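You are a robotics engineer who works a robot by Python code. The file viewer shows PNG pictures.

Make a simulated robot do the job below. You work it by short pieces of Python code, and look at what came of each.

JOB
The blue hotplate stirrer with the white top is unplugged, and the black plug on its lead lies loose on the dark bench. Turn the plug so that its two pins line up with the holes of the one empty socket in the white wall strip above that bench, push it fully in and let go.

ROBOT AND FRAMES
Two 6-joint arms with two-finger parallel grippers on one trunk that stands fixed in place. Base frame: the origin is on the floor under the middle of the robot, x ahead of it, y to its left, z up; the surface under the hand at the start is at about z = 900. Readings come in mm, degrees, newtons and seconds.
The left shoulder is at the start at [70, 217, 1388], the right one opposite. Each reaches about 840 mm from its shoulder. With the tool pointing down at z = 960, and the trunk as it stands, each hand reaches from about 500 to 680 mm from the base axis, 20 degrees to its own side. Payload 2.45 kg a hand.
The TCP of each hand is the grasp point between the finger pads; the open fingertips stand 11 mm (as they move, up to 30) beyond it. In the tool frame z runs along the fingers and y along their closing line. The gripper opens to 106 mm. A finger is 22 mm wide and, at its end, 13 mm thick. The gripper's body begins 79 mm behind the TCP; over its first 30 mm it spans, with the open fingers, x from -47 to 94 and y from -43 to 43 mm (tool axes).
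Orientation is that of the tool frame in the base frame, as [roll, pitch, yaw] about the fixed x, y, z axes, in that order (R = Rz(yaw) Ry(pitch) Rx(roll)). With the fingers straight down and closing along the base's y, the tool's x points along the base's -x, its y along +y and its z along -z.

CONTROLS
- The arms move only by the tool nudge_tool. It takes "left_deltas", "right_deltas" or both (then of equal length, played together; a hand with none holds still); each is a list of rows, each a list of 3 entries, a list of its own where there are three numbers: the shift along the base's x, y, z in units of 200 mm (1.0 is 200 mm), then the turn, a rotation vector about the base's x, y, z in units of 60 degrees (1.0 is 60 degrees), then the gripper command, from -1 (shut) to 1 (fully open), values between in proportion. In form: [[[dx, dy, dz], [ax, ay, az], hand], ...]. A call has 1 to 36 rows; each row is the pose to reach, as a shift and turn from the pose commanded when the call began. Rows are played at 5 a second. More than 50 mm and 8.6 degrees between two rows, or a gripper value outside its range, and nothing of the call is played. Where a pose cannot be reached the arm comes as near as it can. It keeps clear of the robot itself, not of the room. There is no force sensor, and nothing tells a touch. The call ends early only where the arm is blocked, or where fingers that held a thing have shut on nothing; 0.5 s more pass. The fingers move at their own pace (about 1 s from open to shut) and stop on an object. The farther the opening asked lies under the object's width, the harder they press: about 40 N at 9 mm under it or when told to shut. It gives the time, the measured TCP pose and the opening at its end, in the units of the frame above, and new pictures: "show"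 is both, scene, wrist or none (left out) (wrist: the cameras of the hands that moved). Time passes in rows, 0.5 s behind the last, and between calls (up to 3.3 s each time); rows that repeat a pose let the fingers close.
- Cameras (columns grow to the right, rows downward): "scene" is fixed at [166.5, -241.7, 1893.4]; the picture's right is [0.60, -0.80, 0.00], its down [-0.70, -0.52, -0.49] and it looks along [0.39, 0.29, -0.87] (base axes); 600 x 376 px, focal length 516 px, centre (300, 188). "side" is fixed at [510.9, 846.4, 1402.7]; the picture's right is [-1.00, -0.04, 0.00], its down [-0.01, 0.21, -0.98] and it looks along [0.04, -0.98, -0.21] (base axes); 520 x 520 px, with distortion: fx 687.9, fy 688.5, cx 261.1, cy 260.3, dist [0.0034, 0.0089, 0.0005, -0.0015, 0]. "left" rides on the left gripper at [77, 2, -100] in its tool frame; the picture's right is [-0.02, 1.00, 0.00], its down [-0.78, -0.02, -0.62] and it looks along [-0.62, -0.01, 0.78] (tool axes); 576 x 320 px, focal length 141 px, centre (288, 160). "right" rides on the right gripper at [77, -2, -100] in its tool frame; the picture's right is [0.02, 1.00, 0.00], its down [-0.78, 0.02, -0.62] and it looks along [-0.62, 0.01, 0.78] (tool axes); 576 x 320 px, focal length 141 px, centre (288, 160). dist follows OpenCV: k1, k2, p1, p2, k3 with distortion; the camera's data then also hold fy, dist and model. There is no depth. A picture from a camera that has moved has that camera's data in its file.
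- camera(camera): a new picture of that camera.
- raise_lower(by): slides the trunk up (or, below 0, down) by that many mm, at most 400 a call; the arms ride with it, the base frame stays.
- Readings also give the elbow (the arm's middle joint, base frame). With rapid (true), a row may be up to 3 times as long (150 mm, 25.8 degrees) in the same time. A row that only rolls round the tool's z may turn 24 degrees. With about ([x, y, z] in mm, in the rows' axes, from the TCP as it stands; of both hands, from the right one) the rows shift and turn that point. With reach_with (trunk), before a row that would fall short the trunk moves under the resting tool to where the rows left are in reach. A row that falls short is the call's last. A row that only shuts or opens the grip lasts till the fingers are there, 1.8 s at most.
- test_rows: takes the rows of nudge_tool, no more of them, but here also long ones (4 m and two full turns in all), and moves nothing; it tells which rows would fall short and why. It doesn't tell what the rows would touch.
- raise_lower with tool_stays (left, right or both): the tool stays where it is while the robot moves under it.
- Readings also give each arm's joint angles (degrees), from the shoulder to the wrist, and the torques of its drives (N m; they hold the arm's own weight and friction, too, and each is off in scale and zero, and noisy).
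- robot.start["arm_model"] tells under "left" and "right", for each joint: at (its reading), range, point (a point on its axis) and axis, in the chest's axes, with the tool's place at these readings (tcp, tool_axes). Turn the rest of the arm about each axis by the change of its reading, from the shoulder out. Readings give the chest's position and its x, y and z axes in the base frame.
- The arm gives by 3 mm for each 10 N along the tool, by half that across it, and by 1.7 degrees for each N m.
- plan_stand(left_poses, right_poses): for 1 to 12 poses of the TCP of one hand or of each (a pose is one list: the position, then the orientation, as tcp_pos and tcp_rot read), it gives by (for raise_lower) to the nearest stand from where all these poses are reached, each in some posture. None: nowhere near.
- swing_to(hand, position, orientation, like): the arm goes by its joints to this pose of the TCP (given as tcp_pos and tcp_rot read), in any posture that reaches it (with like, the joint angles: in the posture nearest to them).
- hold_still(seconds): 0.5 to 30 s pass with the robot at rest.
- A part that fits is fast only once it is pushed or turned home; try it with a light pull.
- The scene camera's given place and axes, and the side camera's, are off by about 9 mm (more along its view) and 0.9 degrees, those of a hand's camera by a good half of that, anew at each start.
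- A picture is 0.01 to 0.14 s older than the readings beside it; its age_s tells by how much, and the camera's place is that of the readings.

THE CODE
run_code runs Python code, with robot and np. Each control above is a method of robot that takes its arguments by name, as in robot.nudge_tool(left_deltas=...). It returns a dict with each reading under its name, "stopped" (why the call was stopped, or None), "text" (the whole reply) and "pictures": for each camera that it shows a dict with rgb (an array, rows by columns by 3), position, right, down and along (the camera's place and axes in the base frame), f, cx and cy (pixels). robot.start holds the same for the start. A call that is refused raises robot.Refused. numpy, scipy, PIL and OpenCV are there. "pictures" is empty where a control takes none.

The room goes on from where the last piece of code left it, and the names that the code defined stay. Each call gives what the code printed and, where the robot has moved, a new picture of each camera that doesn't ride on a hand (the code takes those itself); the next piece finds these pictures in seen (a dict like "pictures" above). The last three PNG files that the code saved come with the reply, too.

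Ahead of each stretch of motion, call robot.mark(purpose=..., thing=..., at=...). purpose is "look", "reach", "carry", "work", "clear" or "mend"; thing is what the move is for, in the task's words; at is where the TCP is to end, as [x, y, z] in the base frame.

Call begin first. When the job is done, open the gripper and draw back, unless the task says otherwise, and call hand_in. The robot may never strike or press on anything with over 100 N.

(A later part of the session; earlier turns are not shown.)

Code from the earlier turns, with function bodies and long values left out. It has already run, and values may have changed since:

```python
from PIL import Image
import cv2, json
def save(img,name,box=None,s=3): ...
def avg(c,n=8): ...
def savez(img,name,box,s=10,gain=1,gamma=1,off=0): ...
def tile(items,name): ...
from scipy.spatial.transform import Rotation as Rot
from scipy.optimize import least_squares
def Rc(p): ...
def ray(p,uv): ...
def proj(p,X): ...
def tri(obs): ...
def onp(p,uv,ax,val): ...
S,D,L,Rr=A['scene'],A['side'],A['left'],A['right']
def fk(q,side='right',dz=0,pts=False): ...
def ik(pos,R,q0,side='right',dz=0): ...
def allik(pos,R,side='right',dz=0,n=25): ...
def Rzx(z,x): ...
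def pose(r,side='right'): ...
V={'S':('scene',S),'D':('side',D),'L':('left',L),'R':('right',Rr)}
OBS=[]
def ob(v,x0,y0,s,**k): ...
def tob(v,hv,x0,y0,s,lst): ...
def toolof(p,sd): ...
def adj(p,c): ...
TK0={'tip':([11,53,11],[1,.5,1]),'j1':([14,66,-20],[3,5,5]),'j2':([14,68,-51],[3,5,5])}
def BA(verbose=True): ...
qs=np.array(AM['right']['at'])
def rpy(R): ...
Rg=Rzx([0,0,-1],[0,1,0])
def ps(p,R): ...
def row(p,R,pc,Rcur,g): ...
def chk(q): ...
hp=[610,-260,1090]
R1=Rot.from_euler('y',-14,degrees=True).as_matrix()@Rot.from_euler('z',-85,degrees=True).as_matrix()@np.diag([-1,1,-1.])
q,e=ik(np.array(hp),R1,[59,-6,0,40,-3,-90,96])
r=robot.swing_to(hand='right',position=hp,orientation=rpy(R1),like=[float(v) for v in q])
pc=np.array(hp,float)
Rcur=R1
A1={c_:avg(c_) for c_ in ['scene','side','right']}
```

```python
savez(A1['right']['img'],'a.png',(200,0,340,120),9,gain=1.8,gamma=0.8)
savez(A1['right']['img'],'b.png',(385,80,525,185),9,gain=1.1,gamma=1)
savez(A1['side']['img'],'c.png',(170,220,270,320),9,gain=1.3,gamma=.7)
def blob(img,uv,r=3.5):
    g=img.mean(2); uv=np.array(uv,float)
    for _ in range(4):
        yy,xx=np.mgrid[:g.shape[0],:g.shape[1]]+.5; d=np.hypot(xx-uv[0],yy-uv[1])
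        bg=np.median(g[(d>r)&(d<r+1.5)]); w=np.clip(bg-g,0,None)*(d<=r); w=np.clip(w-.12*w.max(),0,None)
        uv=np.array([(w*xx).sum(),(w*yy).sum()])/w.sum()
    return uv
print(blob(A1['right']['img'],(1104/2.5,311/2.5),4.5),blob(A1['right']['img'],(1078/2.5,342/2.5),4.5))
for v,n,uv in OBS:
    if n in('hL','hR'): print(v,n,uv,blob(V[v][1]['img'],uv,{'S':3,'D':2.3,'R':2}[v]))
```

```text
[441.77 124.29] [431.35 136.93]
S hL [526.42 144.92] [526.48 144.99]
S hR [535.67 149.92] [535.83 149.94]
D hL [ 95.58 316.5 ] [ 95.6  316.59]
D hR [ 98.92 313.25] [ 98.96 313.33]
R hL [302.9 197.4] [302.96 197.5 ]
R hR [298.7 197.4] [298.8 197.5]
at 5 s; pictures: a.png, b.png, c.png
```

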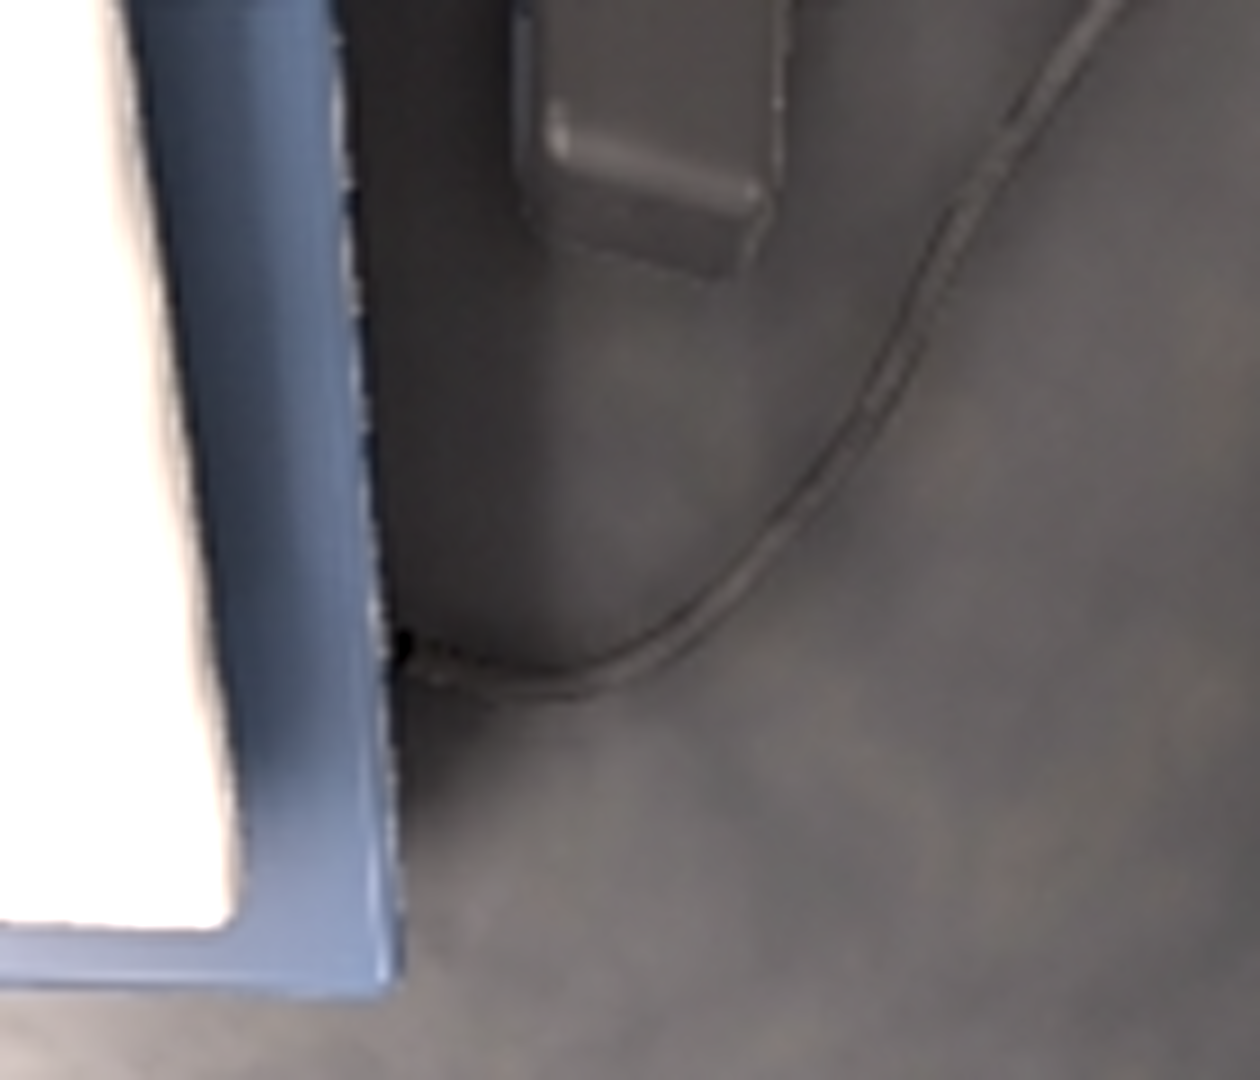

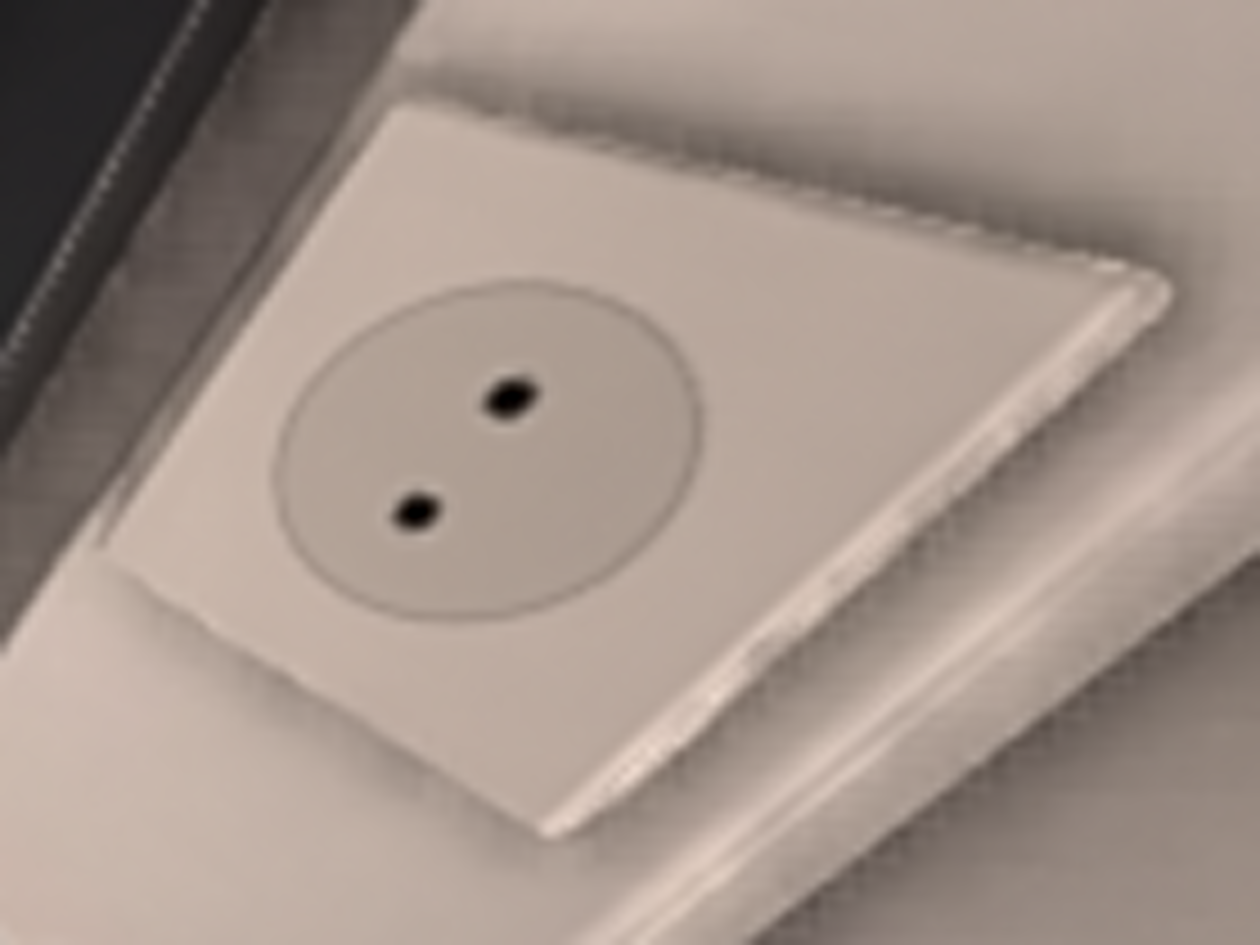

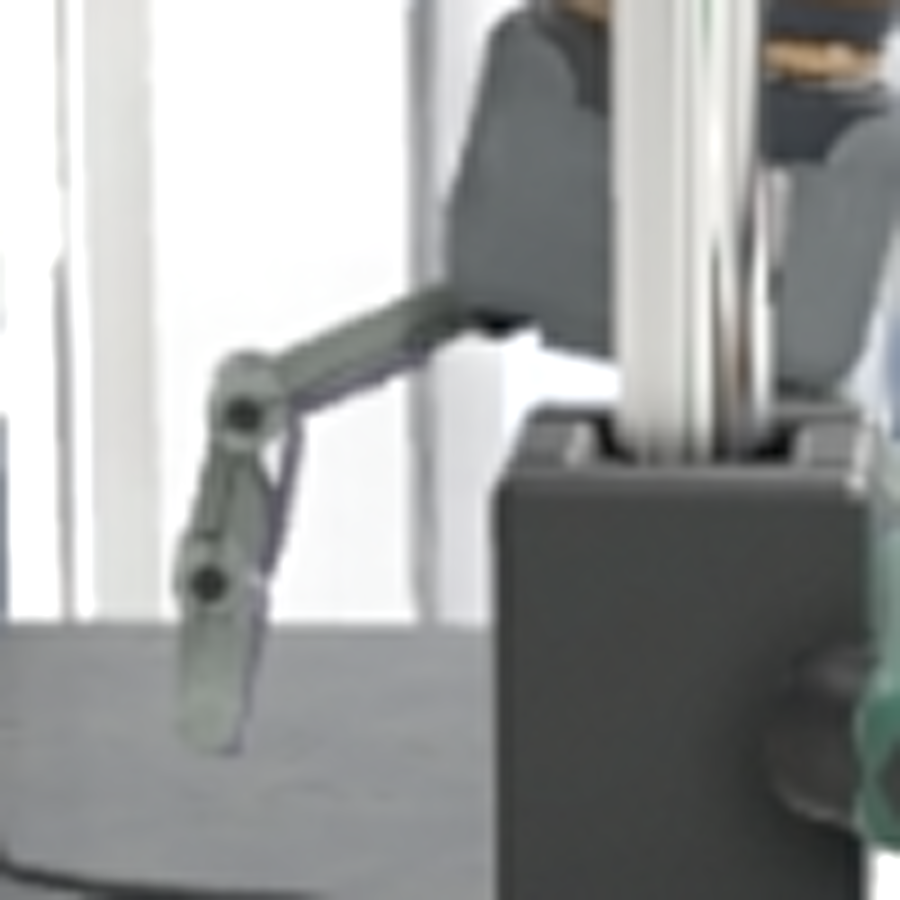

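```python
V['R1']=('right',A1['right'])
for i,(v,n,uv) in enumerate(OBS):
    if n in('hL','hR'): OBS[i]=(v,n,blob(V[v][1]['img'],uv,{'S':3,'D':2.3,'R':2}[v]))
ob('R1',0,0,1,hL=(441.77,124.29),hR=(431.35,136.93))
ob('R1',385,80,9,sTL=(1145,285),sTR=(545,835),sBL=(392,103),sBR=(103,552))
ob('S',500,115,12,sTL=(224,108),sTR=(733,372),sBL=(66,395),sBR=(530,648))
ob('D',75,280,12,sTL=(163,212),sTR=(326,62),sBL=(184,800))
ob('R1',200,0,9,pBR=(232,926))
ob('R1',0,0,2.5,bar=(181,427))
tob('D','R1',170,220,9,[('j1',1,1,208,583),('j2',1,1,243,413)])
C,H,T,X,W,TP=BA()
for n in ['hL','hR','sTL','sTR','sBL','sBR','pBR']: print(n,X[n])
print('blue back',[onp(W['R1'],(200+a/9,b/9),2,968) for a,b in [(335,10),(360,300),(405,960)]])
from scipy.spatial import ConvexHull
rs=np.random.RandomState(0); k=np.arange(120)+.5
SPH=np.c_[np.sqrt(1-(1-2*k/120)**2)*np.cos(k*2.39996),np.sqrt(1-(1-2*k/120)**2)*np.sin(k*2.39996),1-2*k/120]
SG=np.array([[a,b,c_] for a in(-1,1) for b in(-1,1) for c_ in(-1,1)])
# plug frame: x toward the lead, y width, z along the pins
def boxpts(dim,rad): return ((SG*(np.array(dim)/2-rad))[:,None]+rad*SPH[None]).reshape(-1,3)
def sdist(cam,P3,uv):
    h=ConvexHull(proj(cam,P3)); return (uv@h.equations[:,:2].T+h.equations[:,2]).max(1)
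def Z(x0,y0,s,l): return np.array(l,float)/s+[x0,y0]
SIL={'D':Z(140,390,10,[(700,211),(760,214),(830,218),(650,245),(622,370),(627,430),(640,465),(670,475),(800,479),(845,465),(853,420),(872,290)]),
     'S':Z(370,170,10,[(440,482),(500,502),(537,550),(536,610),(500,668),(465,698),(312,620),(306,580),(365,505)]),
     'R1':Z(200,0,9,[(512,30),(514,150),(535,225),(580,250),(690,275),(745,270),(778,205),(787,110),(792,20)])}
def Rp(a): return Rg@Rot.from_euler('ZYX',a,degrees=True).as_matrix()
def fitplug():
    def f(x):
        P3=x[:3]+boxpts(x[6:9],x[9])@Rp(x[3:6]).T
        return np.r_[np.concatenate([sdist(W[v],P3,SIL[v]) for v in SIL])/.3,(x[9]-3.5)/.5,x[5]/.5]
    s_=least_squares(f,[624,-144,930,0,-20,0,38,34,22,3.5],loss='soft_l1'); print(s_.x,s_.fun*.3); return s_.x
xp=fitplug()
def overlay(cam,img,box,s,hulls=(),pts=(),gain=1.8,gamma=.8):
    x0,y0,x1,y1=box; im=cv2.resize(img[y0:y1,x0:x1].astype(np.float32),None,fx=s,fy=s,interpolation=cv2.INTER_CUBIC)
    im=(np.clip(im*gain/255,0,1)**gamma*255).astype(np.uint8).copy()
    for P3 in hulls:
        u=proj(cam,P3); u=u[ConvexHull(u).vertices]; cv2.polylines(im,[((u-[x0,y0])*s).round().astype(np.int32)],True,(255,60,60),1)
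    for P3 in pts:
        cv2.drawMarker(im,tuple(int(v) for v in ((proj(cam,P3)-[x0,y0])*s).round()),(0,255,0),cv2.MARKER_CROSS,12,1)
    return im
def hs(ims,name):
    H_=max(i.shape[0] for i in ims); Image.fromarray(np.hstack([np.pad(i,((0,H_-i.shape[0]),(0,0),(0,0))) for i in ims])).save(name)
P3=xp[:3]+boxpts(xp[6:9],xp[9])@Rp(xp[3:6]).T
print(Rp(xp[3:6]),P3[:,2].min())
hs([overlay(W['D'],D['img'],(195,405,235,450),12,[P3]),overlay(W['S'],S['img'],(390,208,430,248),12,[P3],gain=2.5),overlay(W['R1'],A1['right']['img'],(250,0,295,40),12,[P3])],'a.png')
```

```text
cost 42.99389544454164 137
{'scene': array([ -7.66,   3.92, -12.53,  -0.88,  -1.48,   0.38]), 'side': array([ 0.64,  5.71,  3.62,  0.16, -0.04, -0.15]), 'left': array([ 0.07, -2.75,  8.22, -0.08,  0.01,  0.3 ]), 'right': array([4.58, 2.49, 0.03, 0.39, 0.3 , 0.31])}
{'L': array([-0.03, -0.15, -0.37,  0.01, -0.02, -0.  ]), 'R': array([ 0.22,  0.3 ,  0.47,  0.01, -0.01,  0.06]), 'R1': array([-0.1 ,  0.19,  0.11, -0.02,  0.03,  0.01])}
{'tip': array([10.75, 53.53, 10.83]), 'j1': array([ 12.8 ,  65.17, -20.56]), 'j2': array([ 12.78,  65.83, -52.48])}
hL [ 829.65 -240.05 1070.85]
hR [ 829.32 -258.87 1071.03]
sTL [ 830.28 -208.54 1111.75]
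sTR [ 830.58 -290.33 1111.53]
sBL [ 832.01 -209.48 1029.45]
sBR [ 832.38 -290.64 1030.35]
pBR [ 558.5  -244.64  998.99]
blue back [array([ 580.64, -151.76,  968.  ]), array([ 581.07, -176.51,  968.  ]), array([ 580.59, -258.27,  968.  ])]
[ 622.91 -144.3   928.87    1.61  -21.16    0.06   38.13   35.75   22.9     4.52] [ 0.04 -0.07 -0.26 -0.77 -0.31 -0.46 -0.43  0.14  0.1  -0.37 -0.63 -0.24  0.05  0.6  -1.15 -0.43  0.17 -0.18  0.56  0.22 -0.14  0.54  0.57 -0.44  0.4   0.53
 -0.02  0.17  0.46  0.72  0.61  0.04]
[[ 0.03  1.   -0.01]
 [ 0.93 -0.03 -0.36]
 [-0.36 -0.   -0.93]] 912.6558472981419
at 5 s; pictures: a.png
```

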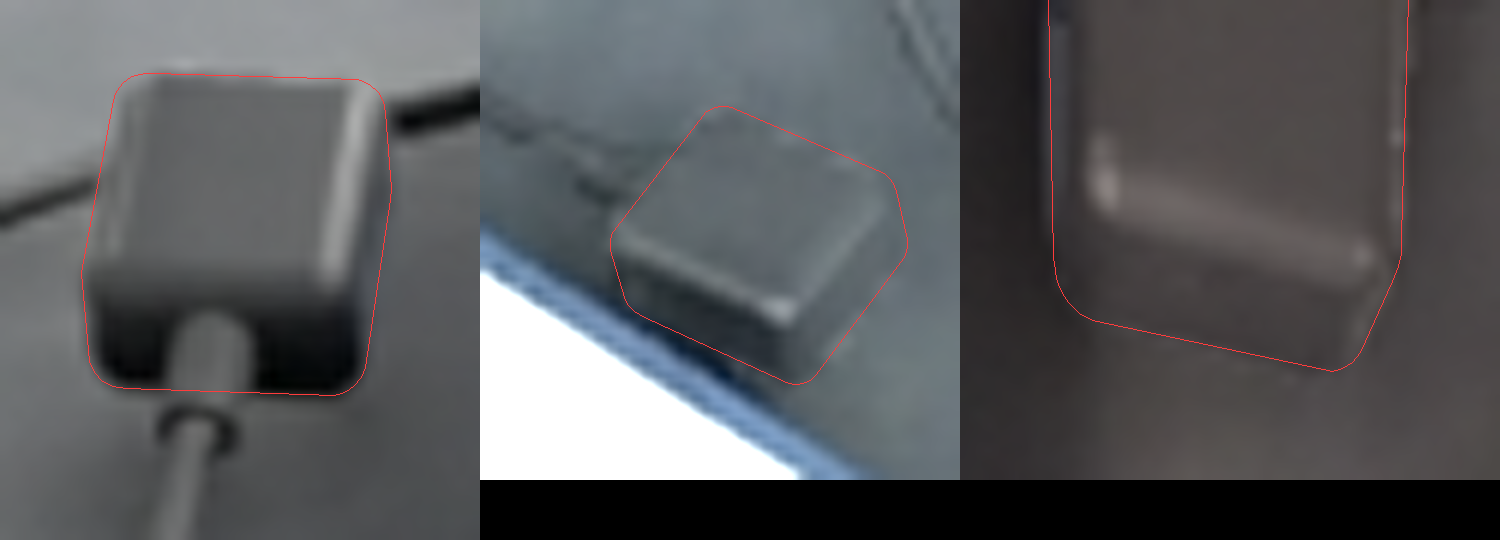

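```python
from scipy.special import comb
def G(w): return 2*w/106-1
def ease(t): return t*t*(3-2*t)
def bez(P_,t):
    n=len(P_)-1; return sum(comb(n,i)*t**i*(1-t)**(n-i)*np.array(P_[i],float) for i in range(n+1))
def slerp(Ra,Rb,t): return Rot.from_rotvec(Rot.from_matrix(Rb@Ra.T).as_rotvec()*t).as_matrix()@Ra
def mkrows(path): return [row(p,R,pc,Rcur,g) for p,R,g in path]
def play(path):
    global pc,Rcur,last
    last=robot.nudge_tool(right_deltas=mkrows(path))
    print('stopped:',last['stopped']); print('\n'.join(l for l in last['text'].split('\n') if not l.startswith('left')))
    pc=np.array(path[-1][0],float);Rcur=path[-1][1]; return last
R2=Rot.from_euler('y',2.0,degrees=True).as_matrix()@Rzx([0,0,-1],[0.03,1,0])
p2=np.array([626.5,-143,1000])
n=11
path=[(bez([pc,[620,-175,1085],[628,-143,1065],p2],ease(i/n)),slerp(Rcur,R2,ease(min(1,i/(n-1)))),G(43)) for i in range(1,n+1)]
print(robot.test_rows(right_deltas=mkrows(path+[(np.array([625,-143,953]),R2,G(43))]))['text'])
q=np.array(r['right_joint angles'])
for p,R,g in path+[(np.array([625,-143,953]),R2,0)]:
    q,e=ik(p,R,q); print(p.round(0),q.round(0),round(e,1))
```

```text
every row is in reach
[ 611. -254. 1090.] [  36.    6.    0.   84.    6. -107.   85.] 0.0
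[ 613. -239. 1088.] [  37.    3.    0.   83.    3. -107.   85.] 0.0
[ 615. -219. 1086.] [  38.    0.    0.   80.    0. -108.   86.] 0.0
[ 618. -197. 1081.] [  40.   -3.    0.   76.   -3. -108.   88.] 0.0
[ 621. -178. 1073.] [  42.   -5.    0.   71.   -5. -107.   90.] 0.0
[ 624. -163. 1061.] [  44.   -7.    0.   65.   -6. -106.   92.] 0.0
[ 625. -152. 1047.] [  46.   -8.    0.   59.   -6. -104.   94.] 0.0
[ 626. -146. 1031.] [  48.   -8.    0.   54.   -6. -102.   96.] 0.0
[ 627. -144. 1016.] [  49.   -8.    0.   49.   -5. -100.   97.] 0.0
[ 627. -143. 1004.] [ 49.  -8.   0.  46.  -5. -98.  97.] 0.0
[ 626. -143. 1000.] [ 49.  -8.   0.  46.  -5. -97.  97.] 0.0
[ 625 -143  953] [ 50.  -7.   0.  36.  -5. -88.  98.] 0.0
at 5 s; pictures: scene, side
```

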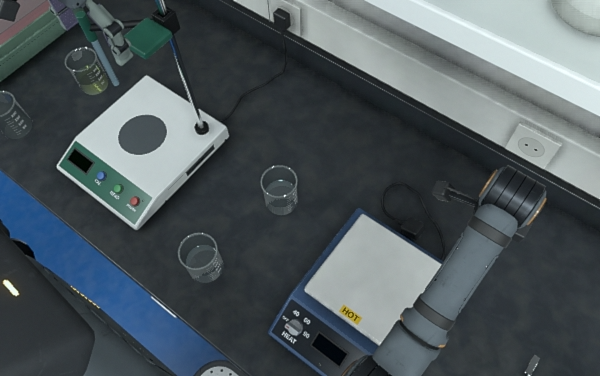

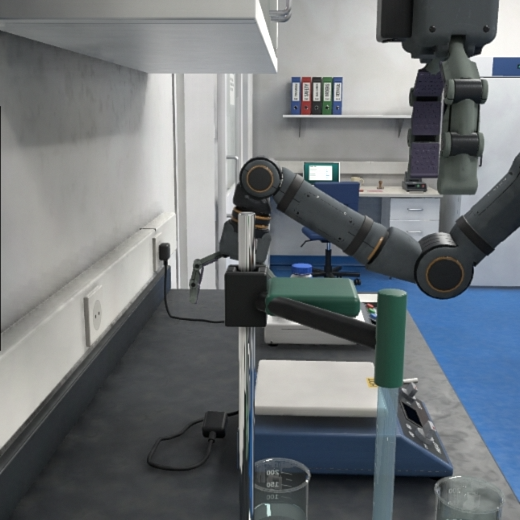

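```python
robot.mark(purpose='reach',thing='black plug of the hotplate stirrer',at=[625,-143,953])
play(path)
A2={c_:avg(c_) for c_ in ['scene','side','right']}
print(toolof(A2['right'],'right'),rpy(R2))
savez(A2['right']['img'],'a.png',(0,0,576,320),2.5,gain=1.1,gamma=0.7)
savez(A2['right']['img'],'b.png',(220,80,350,200),9,gain=1.6,gamma=0.8)
savez(A2['side']['img'],'c.png',(170,340,270,450),9,gain=1.6,gamma=.8)
```

```text
stopped: None
t: 8.0
right_tcp_pos: [626.2, -141.5, 998.8]
right_tcp_rot: [-178.0, 0.1, 88.2]
right_width: 43.4
right_joint angles: [48.0, -7.9, 0.0, 47.9, -5.1, -98.1, 97.1]
right_joint torques: [17.67, -1.05, -0.06, 6.81, 0.08, -0.03, -0.04]
right_elbow: [309.9, -173.7, 1211.7]
right joints allow a turn about the tool's z of: [70.0, -270.0]
trunk travel left (down, up): [-861.0, 79.0]
chest position: [3.4, 2.0, 1387.5]
chest axes: [[1.0, 0.0, -0.003], [0.0, 1.0, -0.0009], [0.003, 0.0009, 1.0]]
(array([ 626.9 , -142.04,  999.78]), array([[ 0.03,  1.  , -0.04],
       [ 1.  , -0.03, -0.  ],
       [-0.  , -0.04, -1.  ]])) [np.float64(-178.00089866303674), np.float64(0.059960850680738434), np.float64(88.28268814860674)]
at 8 s; pictures: scene, side, a.png, b.png, c.png
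```

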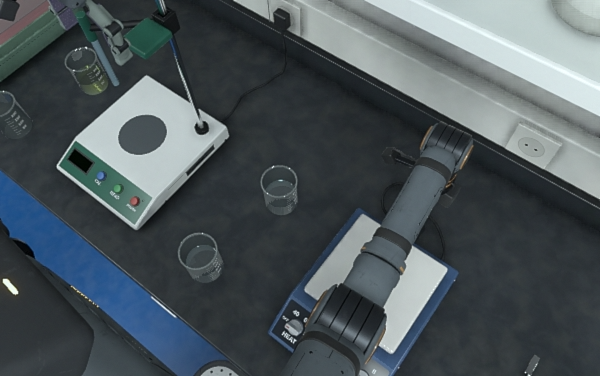

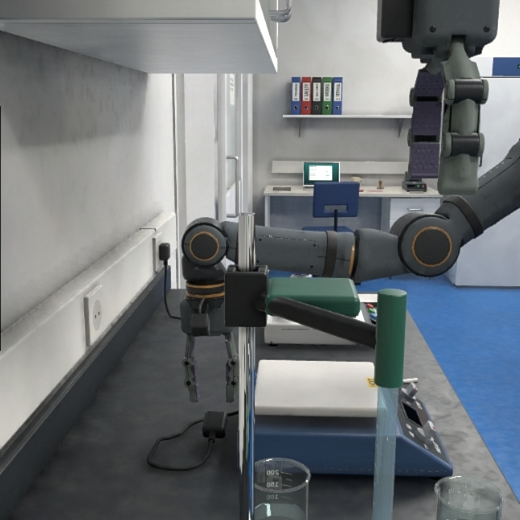

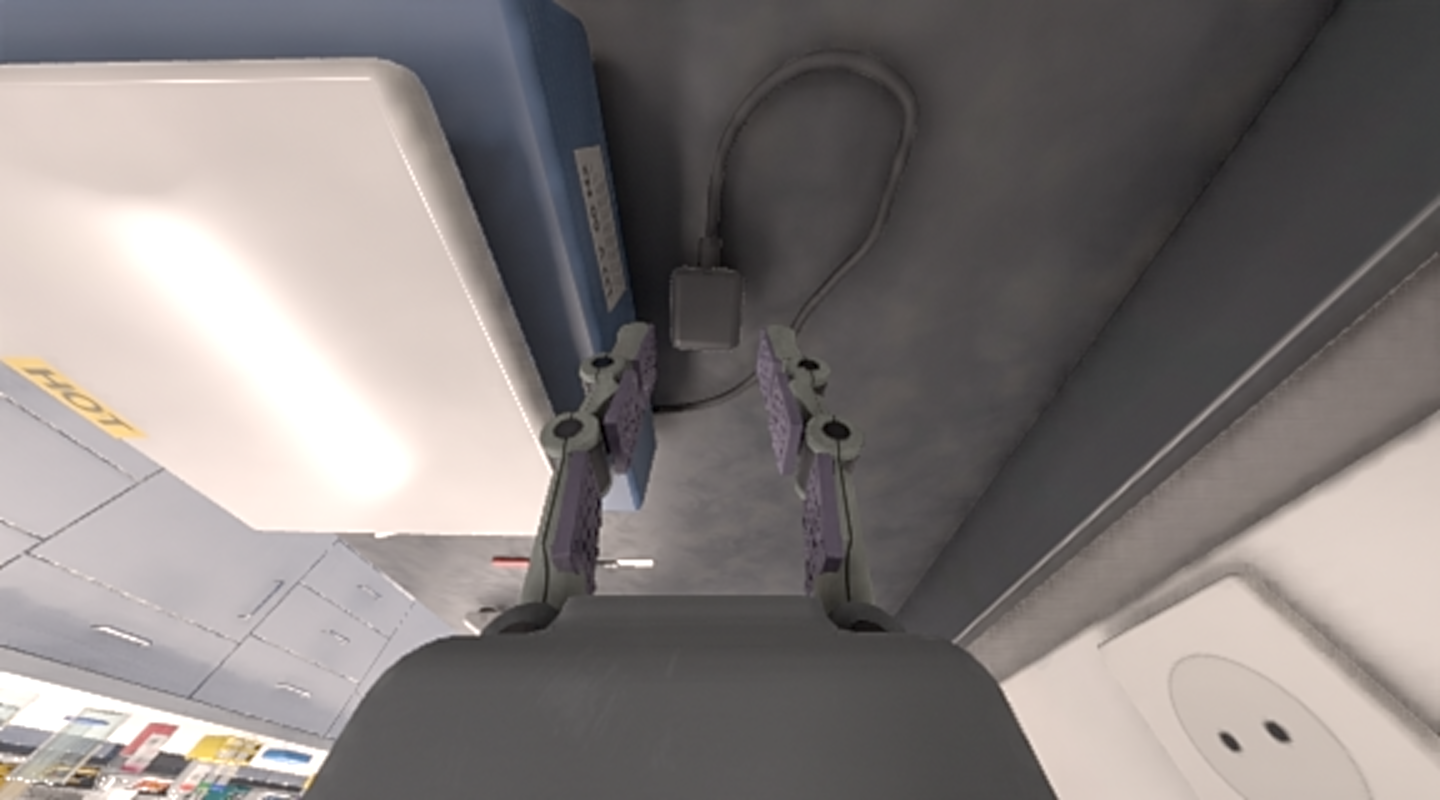

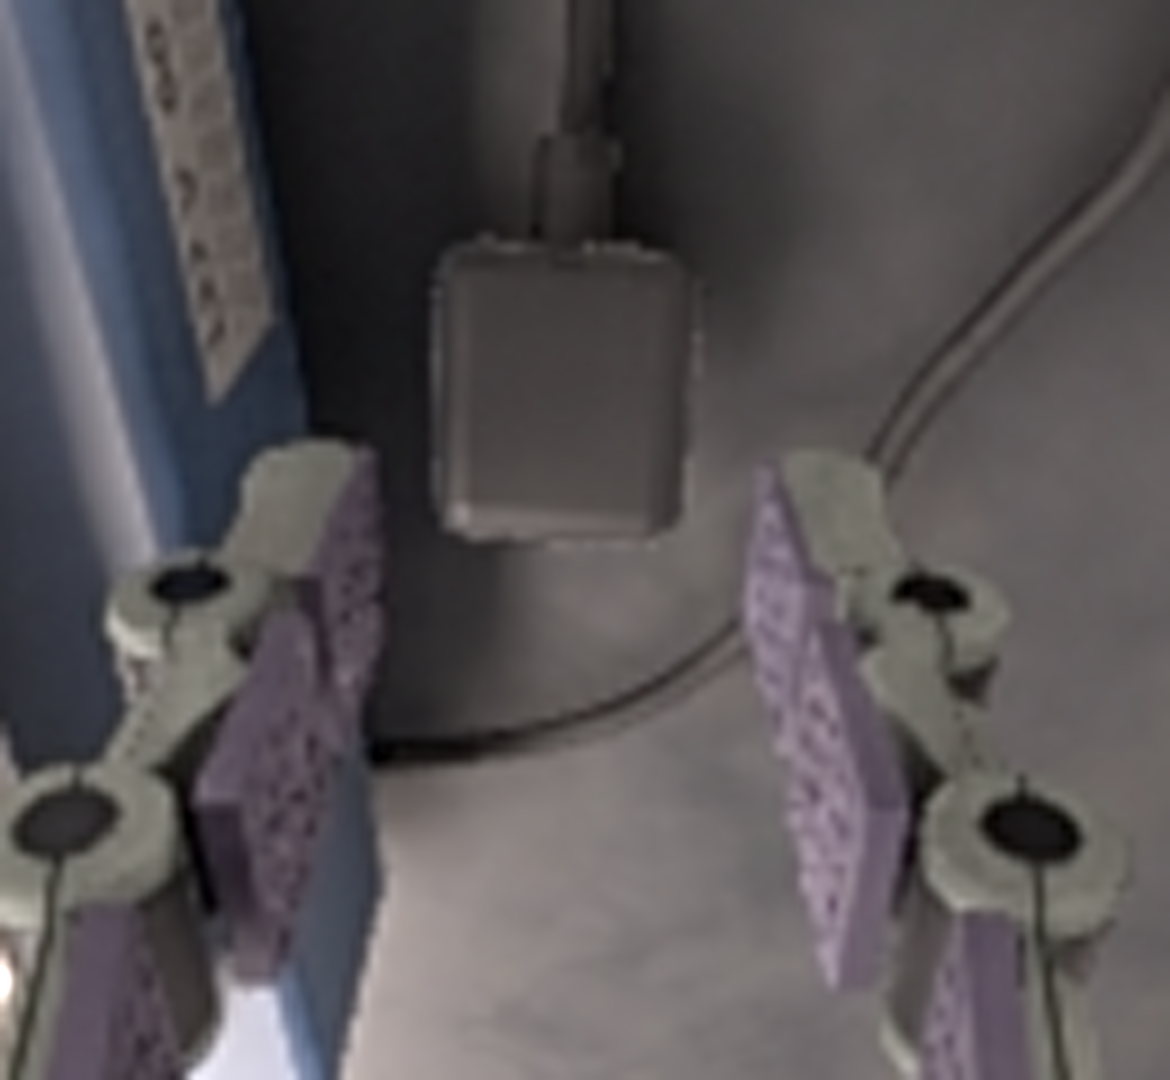

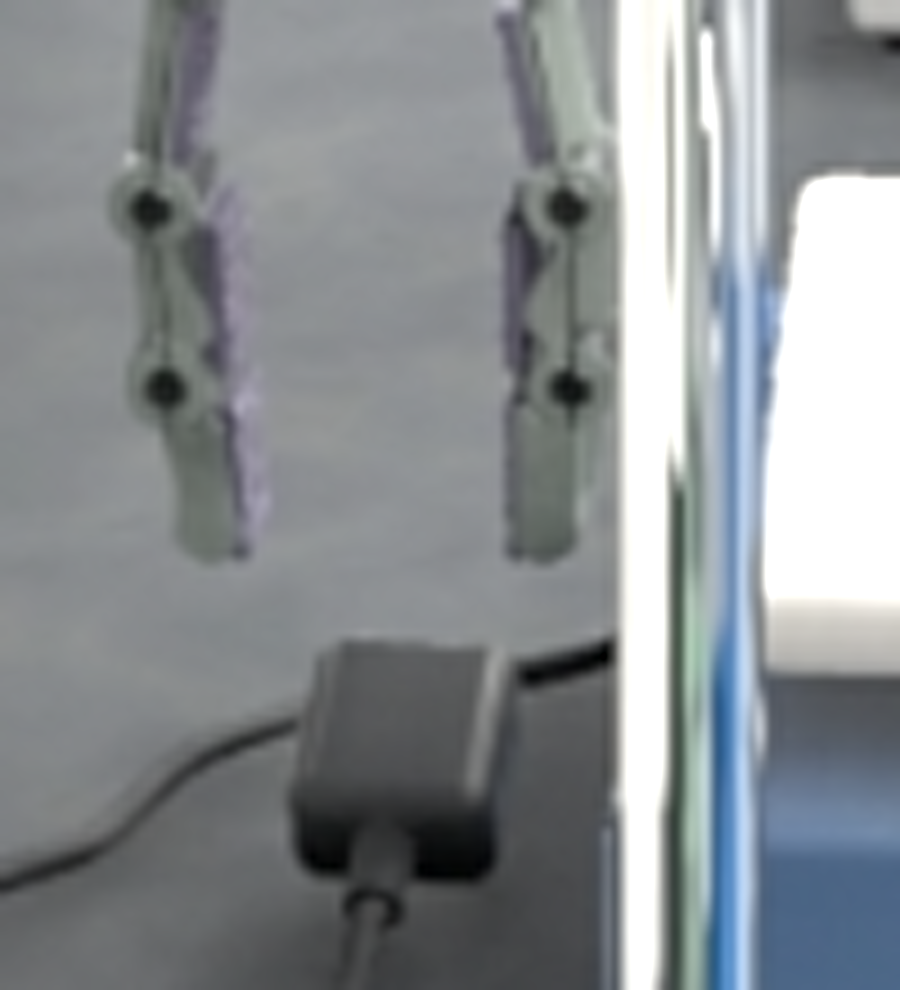

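```python
V['R2']=('right',A2['right'])
I2=A2['right']['img']
a=blob(I2,(1276/2.5,731/2.5),8); b=blob(I2,(1230/2.5,742/2.5),7); print(a,b)
ob('R2',0,0,1,hL=tuple(a),hR=tuple(b))
ob('R2',0,0,2.5,hotBL=(43,357),hotBR=(147,437),sBR=(1099,647),sBL=(1232,574))
TK0.update({'tipB':([10.75,22,29],[.5,1,3]),'j1B':([12.8,34,-1],[.3,5,5]),'j2B':([12.8,35,-33],[.3,5,5])})
tob('R2','R2',220,80,9,[('tipB',1,-1,376,452),('tipB',1,1,757,462),('j1B',1,-1,189,583),('j1B',1,1,931,593),('j2B',1,-1,65,820),('j2B',1,1,1032,828)])
l=[]
for k,sy,uv in [('j1B',1,(165,387)),('j1B',-1,(570,388)),('j2B',1,(151,209)),('j2B',-1,(568,208))]:
    u=blob(A2['side']['img'],Z(170,340,9,uv),2.8); l.append((k,1,sy,*u))
tob('D','R2',0,0,1,l)
C,H,T,X,W,TP=BA()
for n in ['hL','hR','sTL','sTR','sBL','sBR','pBR']: print(n,X[n])
SIL['R2']=Z(220,80,9,[(490,243),(630,247),(690,275),(698,340),(692,430),(685,510),(640,543),(560,542),(480,541),(441,510),(435,420),(433,310)])
xp=fitplug()
P3=xp[:3]+boxpts(xp[6:9],xp[9])@Rp(xp[3:6]).T
print(TP['R2'])
print('plug in tool',TP['R2'][1].T@(xp[:3]-TP['R2'][0]))
print('blue back side',onp(W['D'],(220+86/5,260+880/5),1,-40),onp(W['D'],(220+86/5,260+1030/5),1,-40))
print('blue bottom edge',[onp(W['R2'],Z(220,80,9,uv),2,906) for uv in [(240,10),(305,420)]])
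print('knuckle outer',onp(W['D'],Z(170,340,9,(611,385)),1,-130),'tips',onp(W['D'],Z(170,340,9,(505,558)),1,-131),onp(W['D'],Z(170,340,9,(252,558)),1,-131))
hs([overlay(W['D'],D['img'],(195,405,235,450),12,[P3]),overlay(W['S'],S['img'],(390,208,430,248),12,[P3],gain=2.5),overlay(W['R2'],I2,(260,95,305,145),12,[P3])],'a.png')
```

```text
[510.94 292.85] [492.06 296.83]
cost 50.19980140335884 169
{'scene': array([ -6.92,   4.43, -12.4 ,  -0.82,  -1.55,   0.36]), 'side': array([ 1.2 ,  5.14,  3.1 ,  0.12, -0.09, -0.2 ]), 'left': array([-0.12, -2.91,  7.99, -0.1 ,  0.09,  0.3 ]), 'right': array([ 4.31,  2.26, -0.23,  0.34,  0.4 ,  0.33])}
{'L': array([ 0.06,  0.02, -0.79,  0.01, -0.01, -0.01]), 'R': array([ 0.25,  0.53,  0.8 ,  0.01, -0.02,  0.05]), 'R1': array([ 0.07, -0.34,  0.17,  0.02,  0.01, -0.03]), 'R2': array([-0.46,  0.44,  0.31, -0.04,  0.04,  0.11])}
{'tip': array([10.8 , 53.69, 11.  ]), 'j1': array([ 12.91,  65.32, -20.5 ]), 'j2': array([ 12.89,  66.03, -52.44]), 'tipB': array([10.7 , 21.42, 28.93]), 'j1B': array([12.74, 34.21, -1.76]), 'j2B': array([ 12.67,  35.07, -33.62])}
hL [ 830.23 -239.18 1070.34]
hR [ 830.03 -258.02 1070.42]
sTL [ 830.7  -207.61 1111.48]
sTR [ 831.08 -289.5  1111.24]
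sBL [ 832.52 -208.48 1029.15]
sBR [ 833.73 -289.94 1029.1 ]
pBR [ 558.74 -243.9   998.92]
[ 622.96 -143.32  928.79    1.25  -18.61   -0.02   40.26   36.18   23.57    6.2 ] [ 0.05 -0.07 -0.26 -0.57 -0.21 -0.43 -0.18  0.09  0.07 -0.1  -0.72 -0.36  0.23  0.89 -1.21 -0.61 -0.06 -0.16  0.27  0.11 -0.49  0.49  0.54 -0.17  0.13  0.37
  0.21  0.12  0.52  0.74  0.14  0.02 -0.33  0.22 -0.05 -0.29 -0.05  0.06  0.16 -0.12  0.1   0.    1.62 -0.01]
(array([ 626.52, -142.65,  999.88]), array([[ 0.03,  1.  , -0.04],
       [ 1.  , -0.03, -0.  ],
       [-0.  , -0.04, -1.  ]]))
plug in tool [-0.56 -0.91 71.18]
blue back side [580.2  -40.   961.08] [580.34 -40.   915.69]
blue bottom edge [array([578.49, -97.66, 906.  ]), array([ 577.76, -157.83,  906.  ])]
knuckle outer [ 586.03 -130.   1003.18] tips [ 604.14 -131.    971.48] [ 647.02 -131.    970.57]
at 8 s; pictures: a.png
```

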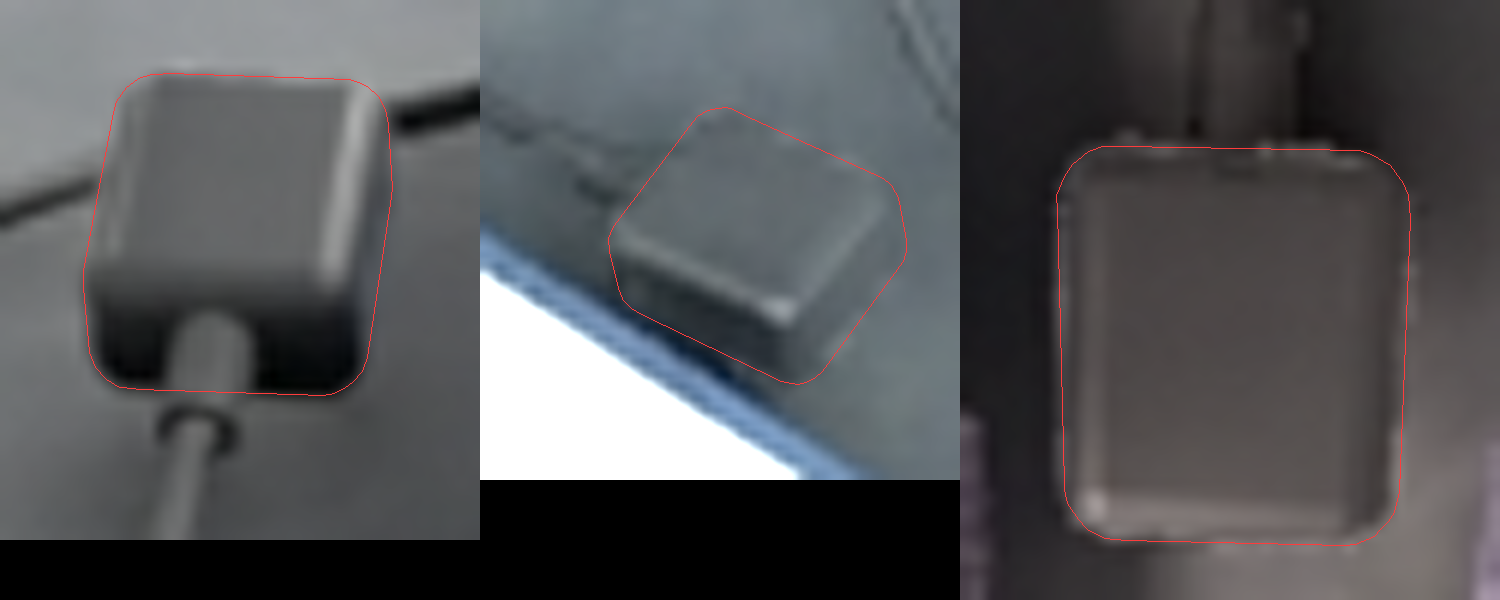

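```python
p3=pc+np.array([-2.3,0.6,-46.9])
robot.mark(purpose='reach',thing='black plug of the hotplate stirrer',at=[float(v) for v in p3])
n=6
path=[(pc+(p3-pc)*ease(i/n),R2,G(43)) for i in range(1,n+1)]+[(p3,R2,G(43)),(p3,R2,-1)]
play(path)
A3={c_:avg(c_) for c_ in ['side','right']}
print(toolof(A3['right'],'right'))
savez(A3['right']['img'],'b.png',(220,70,350,190),9,gain=1.6,gamma=0.8)
savez(A3['side']['img'],'c.png',(170,360,270,470),9,gain=1.8,gamma=.8)
```

```text
stopped: None
t: 10.2
right_tcp_pos: [624.6, -142.3, 953.2]
right_tcp_rot: [-177.9, 0.1, 88.2]
right_width: 36.0
right_joint angles: [48.9, -7.6, 0.0, 38.1, -4.9, -89.4, 97.8]
right_joint torques: [17.26, -1.18, 0.02, 6.7, 0.04, 0.1, 0.02]
right_elbow: [312.6, -178.3, 1217.2]
right joints allow a turn about the tool's z of: [70.0, -270.0]
trunk travel left (down, up): [-861.0, 79.0]
chest position: [3.2, 2.0, 1387.5]
chest axes: [[1.0, 0.0, -0.0029], [0.0, 1.0, -0.001], [0.0029, 0.001, 1.0]]
(array([ 625.15, -141.42,  954.32]), array([[ 0.03,  1.  , -0.04],
       [ 1.  , -0.03, -0.  ],
       [-0.  , -0.04, -1.  ]]))
at 10 s; pictures: scene, side, b.png, c.png
```

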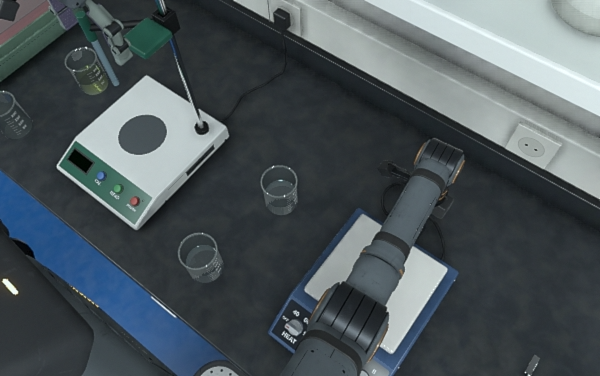

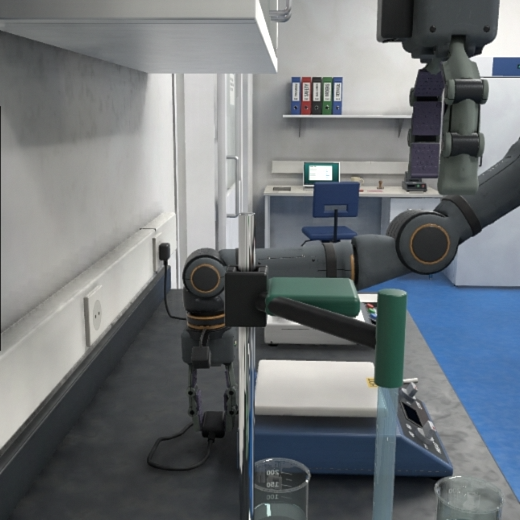

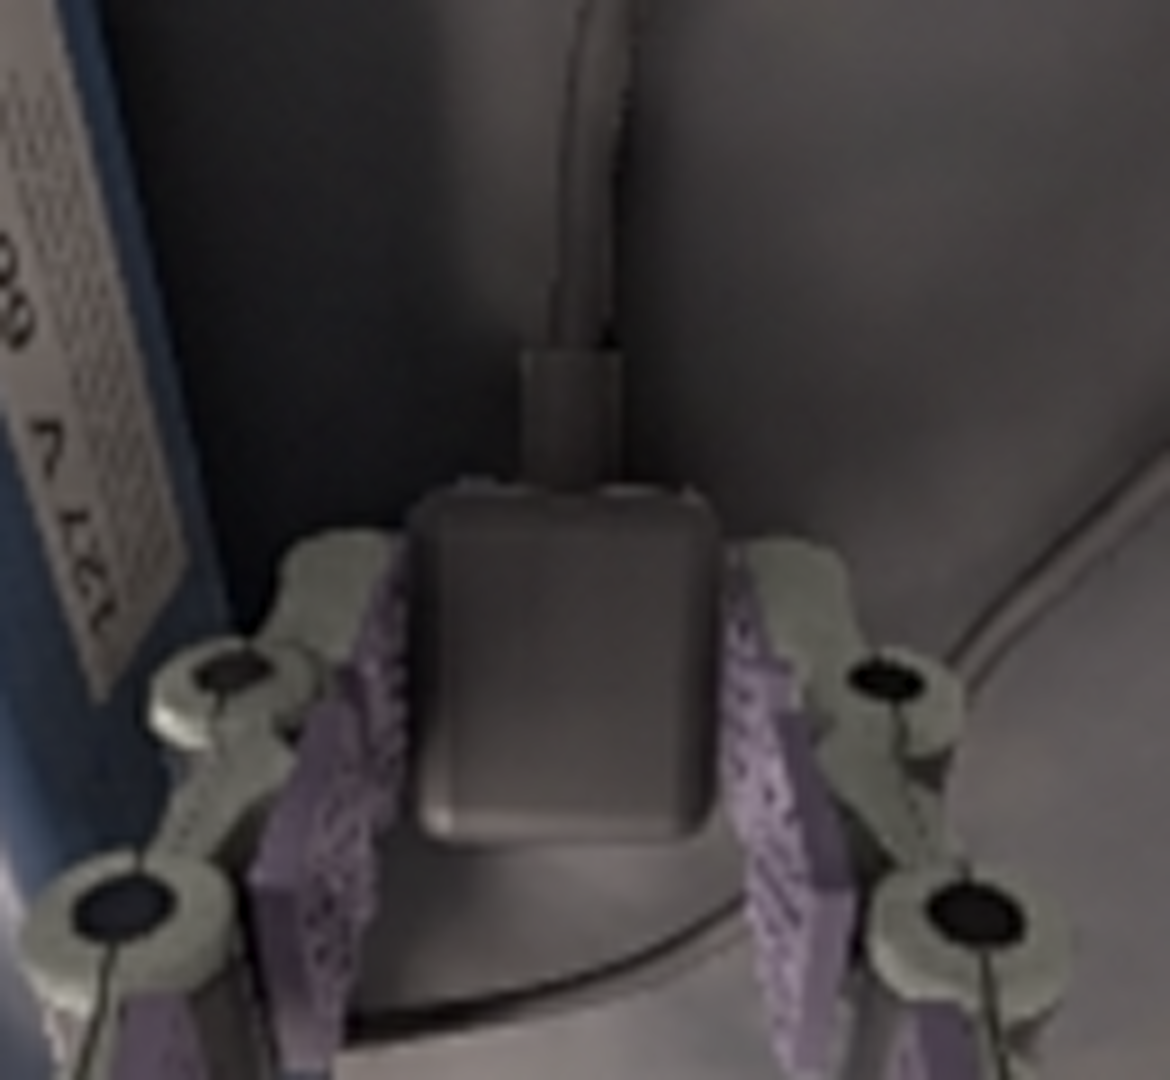

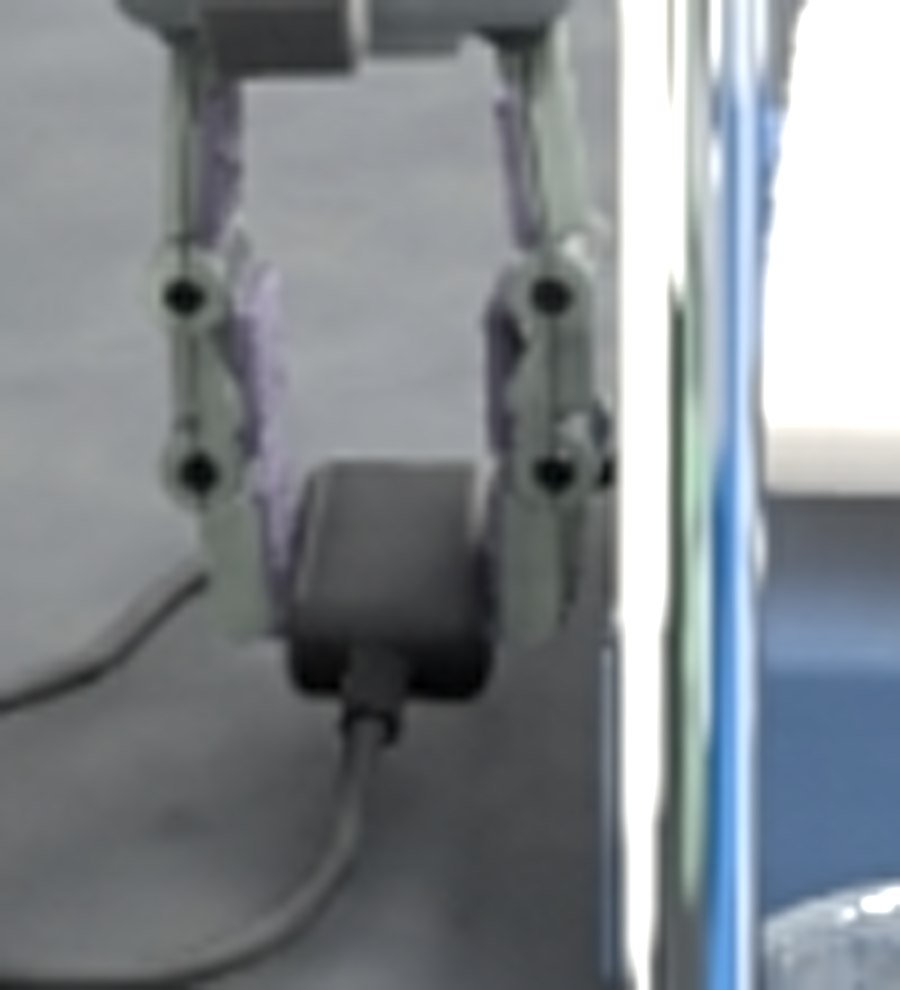

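```python
pts=[(711,236,918),(713,185,911),(728,130,905),(770,85,903),(830,60,903),(885,72,903),(910,110,903),(898,165,903),(872,240,903),(820,293,903),(795,328,903),(755,378,905),(710,402,912),(655,410,925)]
Lp=np.array([onp(W['R2'],(a/2.5,b/2.5),2,z) for a,b,z in pts]); print(Lp[[0,-1]],np.linalg.norm(np.diff(Lp,axis=0),axis=1).sum(), np.linalg.norm(Lp[-1]-[819,-249,1033]))
def Rins(phi,yaw=0,roll=0):
    return Rot.from_euler('z',yaw,degrees=True).as_matrix()@Rot.from_euler('x',roll,degrees=True).as_matrix()@Rzx([np.cos(np.radians(phi)),0,-np.sin(np.radians(phi))],[0,0,-1])
R4=Rins(20); cT=np.array([-1.2,0,24.5])
p4=np.array([784,-248.8,1070.4])-R4@cT; print(p4, np.degrees(Rot.from_matrix(R4@R2.T).magnitude()))
n=23
def ease2(t): return t-np.sin(2*np.pi*t)/(2*np.pi)*.45
path=[(bez([pc,pc+[2,0,110],[690,-240,1082],p4],ease(i/n)),slerp(R2,R4,ease2(max(0,(i-3)/(n-3)))),-1) for i in range(1,n+1)]
q=np.array(last['right_joint angles'])
body=np.array([[x,y,z] for x in(-47,47) for y in(-45,45) for z in(-79,-130,-180,-255)]+[[x,y,z] for x in(-13,13) for y in(-40,40) for z in(-35,0)]+[[100,y,z] for y in(-20,20) for z in(-80,-125)])
for p,R,g in path:
    q,e=ik(p,R,q); B=p+body@R.T
    cl=min(np.hypot(np.maximum(B[:,0]-581,0),np.maximum(B[:,2]-968,0)).min(),np.hypot(np.maximum(B[:,0]-562,0),np.maximum(B[:,2]-1002,0)).min())
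    rel=p+R@(cT+[36,0,13])
    print(p.round(0),q.round(0),round(e,1),'clear',round(cl),'lead',round(np.linalg.norm(rel-Lp[-1])),'elbow',fk(q,pts=True)[3].round(0))
print(robot.test_rows(right_deltas=mkrows(path+[(p4+[50,0,0],R4,-1)]))['text'])
```

```text
[[ 625.22 -110.25  918.  ]
 [ 586.16 -214.52  925.  ]] 361.69638158026055 258.9773144268017
[ 760.57 -248.8  1077.65] 111.41484036205384
[ 624. -142.  955.] [ 50.  -7.   0.  37.  -5. -89.  98.] 0.0 clear 3 lead 114 elbow [ 313. -178. 1219.]
[ 624. -143.  960.] [ 49.  -7.   0.  38.  -5. -90.  98.] 0.0 clear 3 lead 113 elbow [ 313. -178. 1218.]
[ 625. -143.  968.] [ 49.  -8.   0.  40.  -5. -91.  97.] 0.0 clear 4 lead 113 elbow [ 312. -178. 1217.]
[ 626. -144.  978.] [ 47.  -8.   0.  45.  -7. -93.  95.] 0.0 clear 11 lead 112 elbow [ 306. -174. 1209.]
[ 628. -146.  989.] [ 46.  -9.   0.  50. -10. -95.  93.] 0.0 clear 21 lead 111 elbow [ 301. -170. 1204.]
[ 630. -150. 1001.] [ 44. -10.   0.  54. -12. -96.  89.] 0.0 clear 27 lead 111 elbow [ 296. -167. 1199.]
[ 634. -155. 1014.] [ 43. -10.   0.  58. -15. -96.  86.] 0.0 clear 31 lead 111 elbow [ 292. -164. 1194.]
[ 639. -161. 1025.] [ 42. -11.   0.  61. -18. -95.  81.] 0.0 clear 39 lead 112 elbow [ 287. -161. 1190.]
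[ 645. -169. 1036.] [ 40. -11.   0.  65. -21. -94.  76.] 0.0 clear 49 lead 114 elbow [ 281. -159. 1184.]
[ 653. -178. 1046.] [ 39. -11.   0.  69. -23. -91.  70.] 0.0 clear 60 lead 117 elbow [ 275. -158. 1178.]
[ 662. -187. 1055.] [ 37. -11.   0.  72. -25. -88.  64.] 0.0 clear 72 lead 122 elbow [ 268. -159. 1172.]
[ 672. -197. 1062.] [ 35. -11.   0.  75. -26. -83.  58.] 0.0 clear 77 lead 129 elbow [ 261. -161. 1164.]
[ 682. -207. 1067.] [ 33. -10.   0.  77. -26. -77.  52.] 0.0 clear 71 lead 138 elbow [ 253. -166. 1157.]
[ 693. -216. 1071.] [ 31.  -8.   0.  79. -25. -71.  46.] 0.0 clear 64 lead 149 elbow [ 246. -173. 1150.]
[ 704. -225. 1074.] [ 29.  -7.   0.  80. -23. -65.  40.] 0.0 clear 59 lead 161 elbow [ 240. -182. 1144.]
[ 715. -232. 1076.] [ 28.  -5.   0.  80. -20. -58.  34.] 0.0 clear 56 lead 173 elbow [ 236. -192. 1140.]
[ 726. -238. 1078.] [ 27.  -3.   0.  79. -17. -52.  29.] 0.0 clear 57 lead 185 elbow [ 233. -202. 1138.]
[ 735. -242. 1078.] [ 27.  -1.   0.  77. -14. -46.  24.] 0.0 clear 55 lead 197 elbow [ 232. -211. 1137.]
[ 744. -245. 1078.] [ 27.   0.   0.  75. -10. -41.  18.] 0.0 clear 51 lead 206 elbow [ 232. -219. 1137.]
[ 751. -247. 1078.] [ 28.   2.   0.  74.  -6. -37.  13.] 0.0 clear 50 lead 214 elbow [ 233. -225. 1138.]
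[ 756. -248. 1078.] [ 28.   3.   0.  72.  -2. -33.   8.] 0.0 clear 51 lead 221 elbow [ 234. -230. 1138.]
[ 759. -249. 1078.] [ 28.   3.   0.  71.   2. -30.   3.] 0.0 clear 52 lead 225 elbow [ 235. -235. 1139.]
[ 761. -249. 1078.] [ 28.   4.   0.  70.   7. -28.  -3.] 0.0 clear 53 lead 227 elbow [ 233. -239. 1138.]
every row is in reach
at 10 s; pictures: scene, side
```

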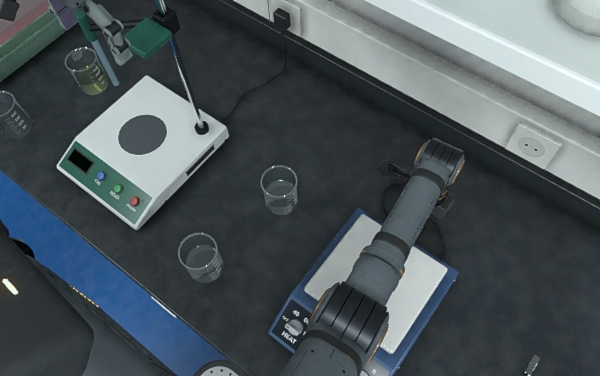

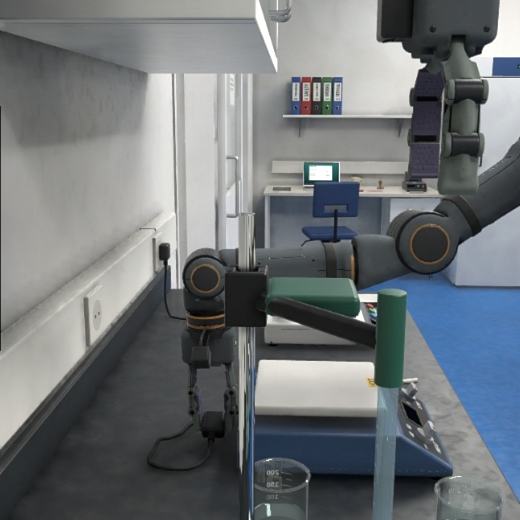

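```python
robot.mark(purpose='carry',thing='black plug to the empty socket',at=[float(v) for v in p4])
play(path)
A4={c_:avg(c_,12) for c_ in ['scene','side','right']}
print(toolof(A4['right'],'right'))
savez(A4['scene']['img'],'a.png',(480,105,570,195),12,gain=1.2,gamma=0.8)
savez(A4['right']['img'],'b.png',(215,70,355,200),8,gain=1.2,gamma=0.8)
savez(A4['side']['img'],'c.png',(75,275,175,355),12,gain=1.2,gamma=.7)
```

```text
stopped: None
t: 15.2
right_tcp_pos: [760.3, -247.9, 1077.4]
right_tcp_rot: [179.8, 69.6, 179.7]
right_width: 36.0
right_joint angles: [26.9, 4.4, 0.0, 71.6, 6.5, -28.7, -2.6]
right_joint torques: [15.89, 1.56, -0.06, 9.53, 0.06, 1.95, -0.08]
right_elbow: [232.6, -240.4, 1141.1]
right joints allow a turn about the tool's z of: [170.0, -170.0]
trunk travel left (down, up): [-861.0, 79.0]
chest position: [3.6, 0.1, 1387.5]
chest axes: [[1.0, 0.0, -0.0029], [0.0, 1.0, -0.0004], [0.0029, 0.0004, 1.0]]
(array([ 760.9 , -249.67, 1079.75]), array([[-0.35,  0.  ,  0.94],
       [ 0.  ,  1.  , -0.  ],
       [-0.94,  0.  , -0.35]]))
at 15 s; pictures: scene, side, a.png, b.png, c.png
```

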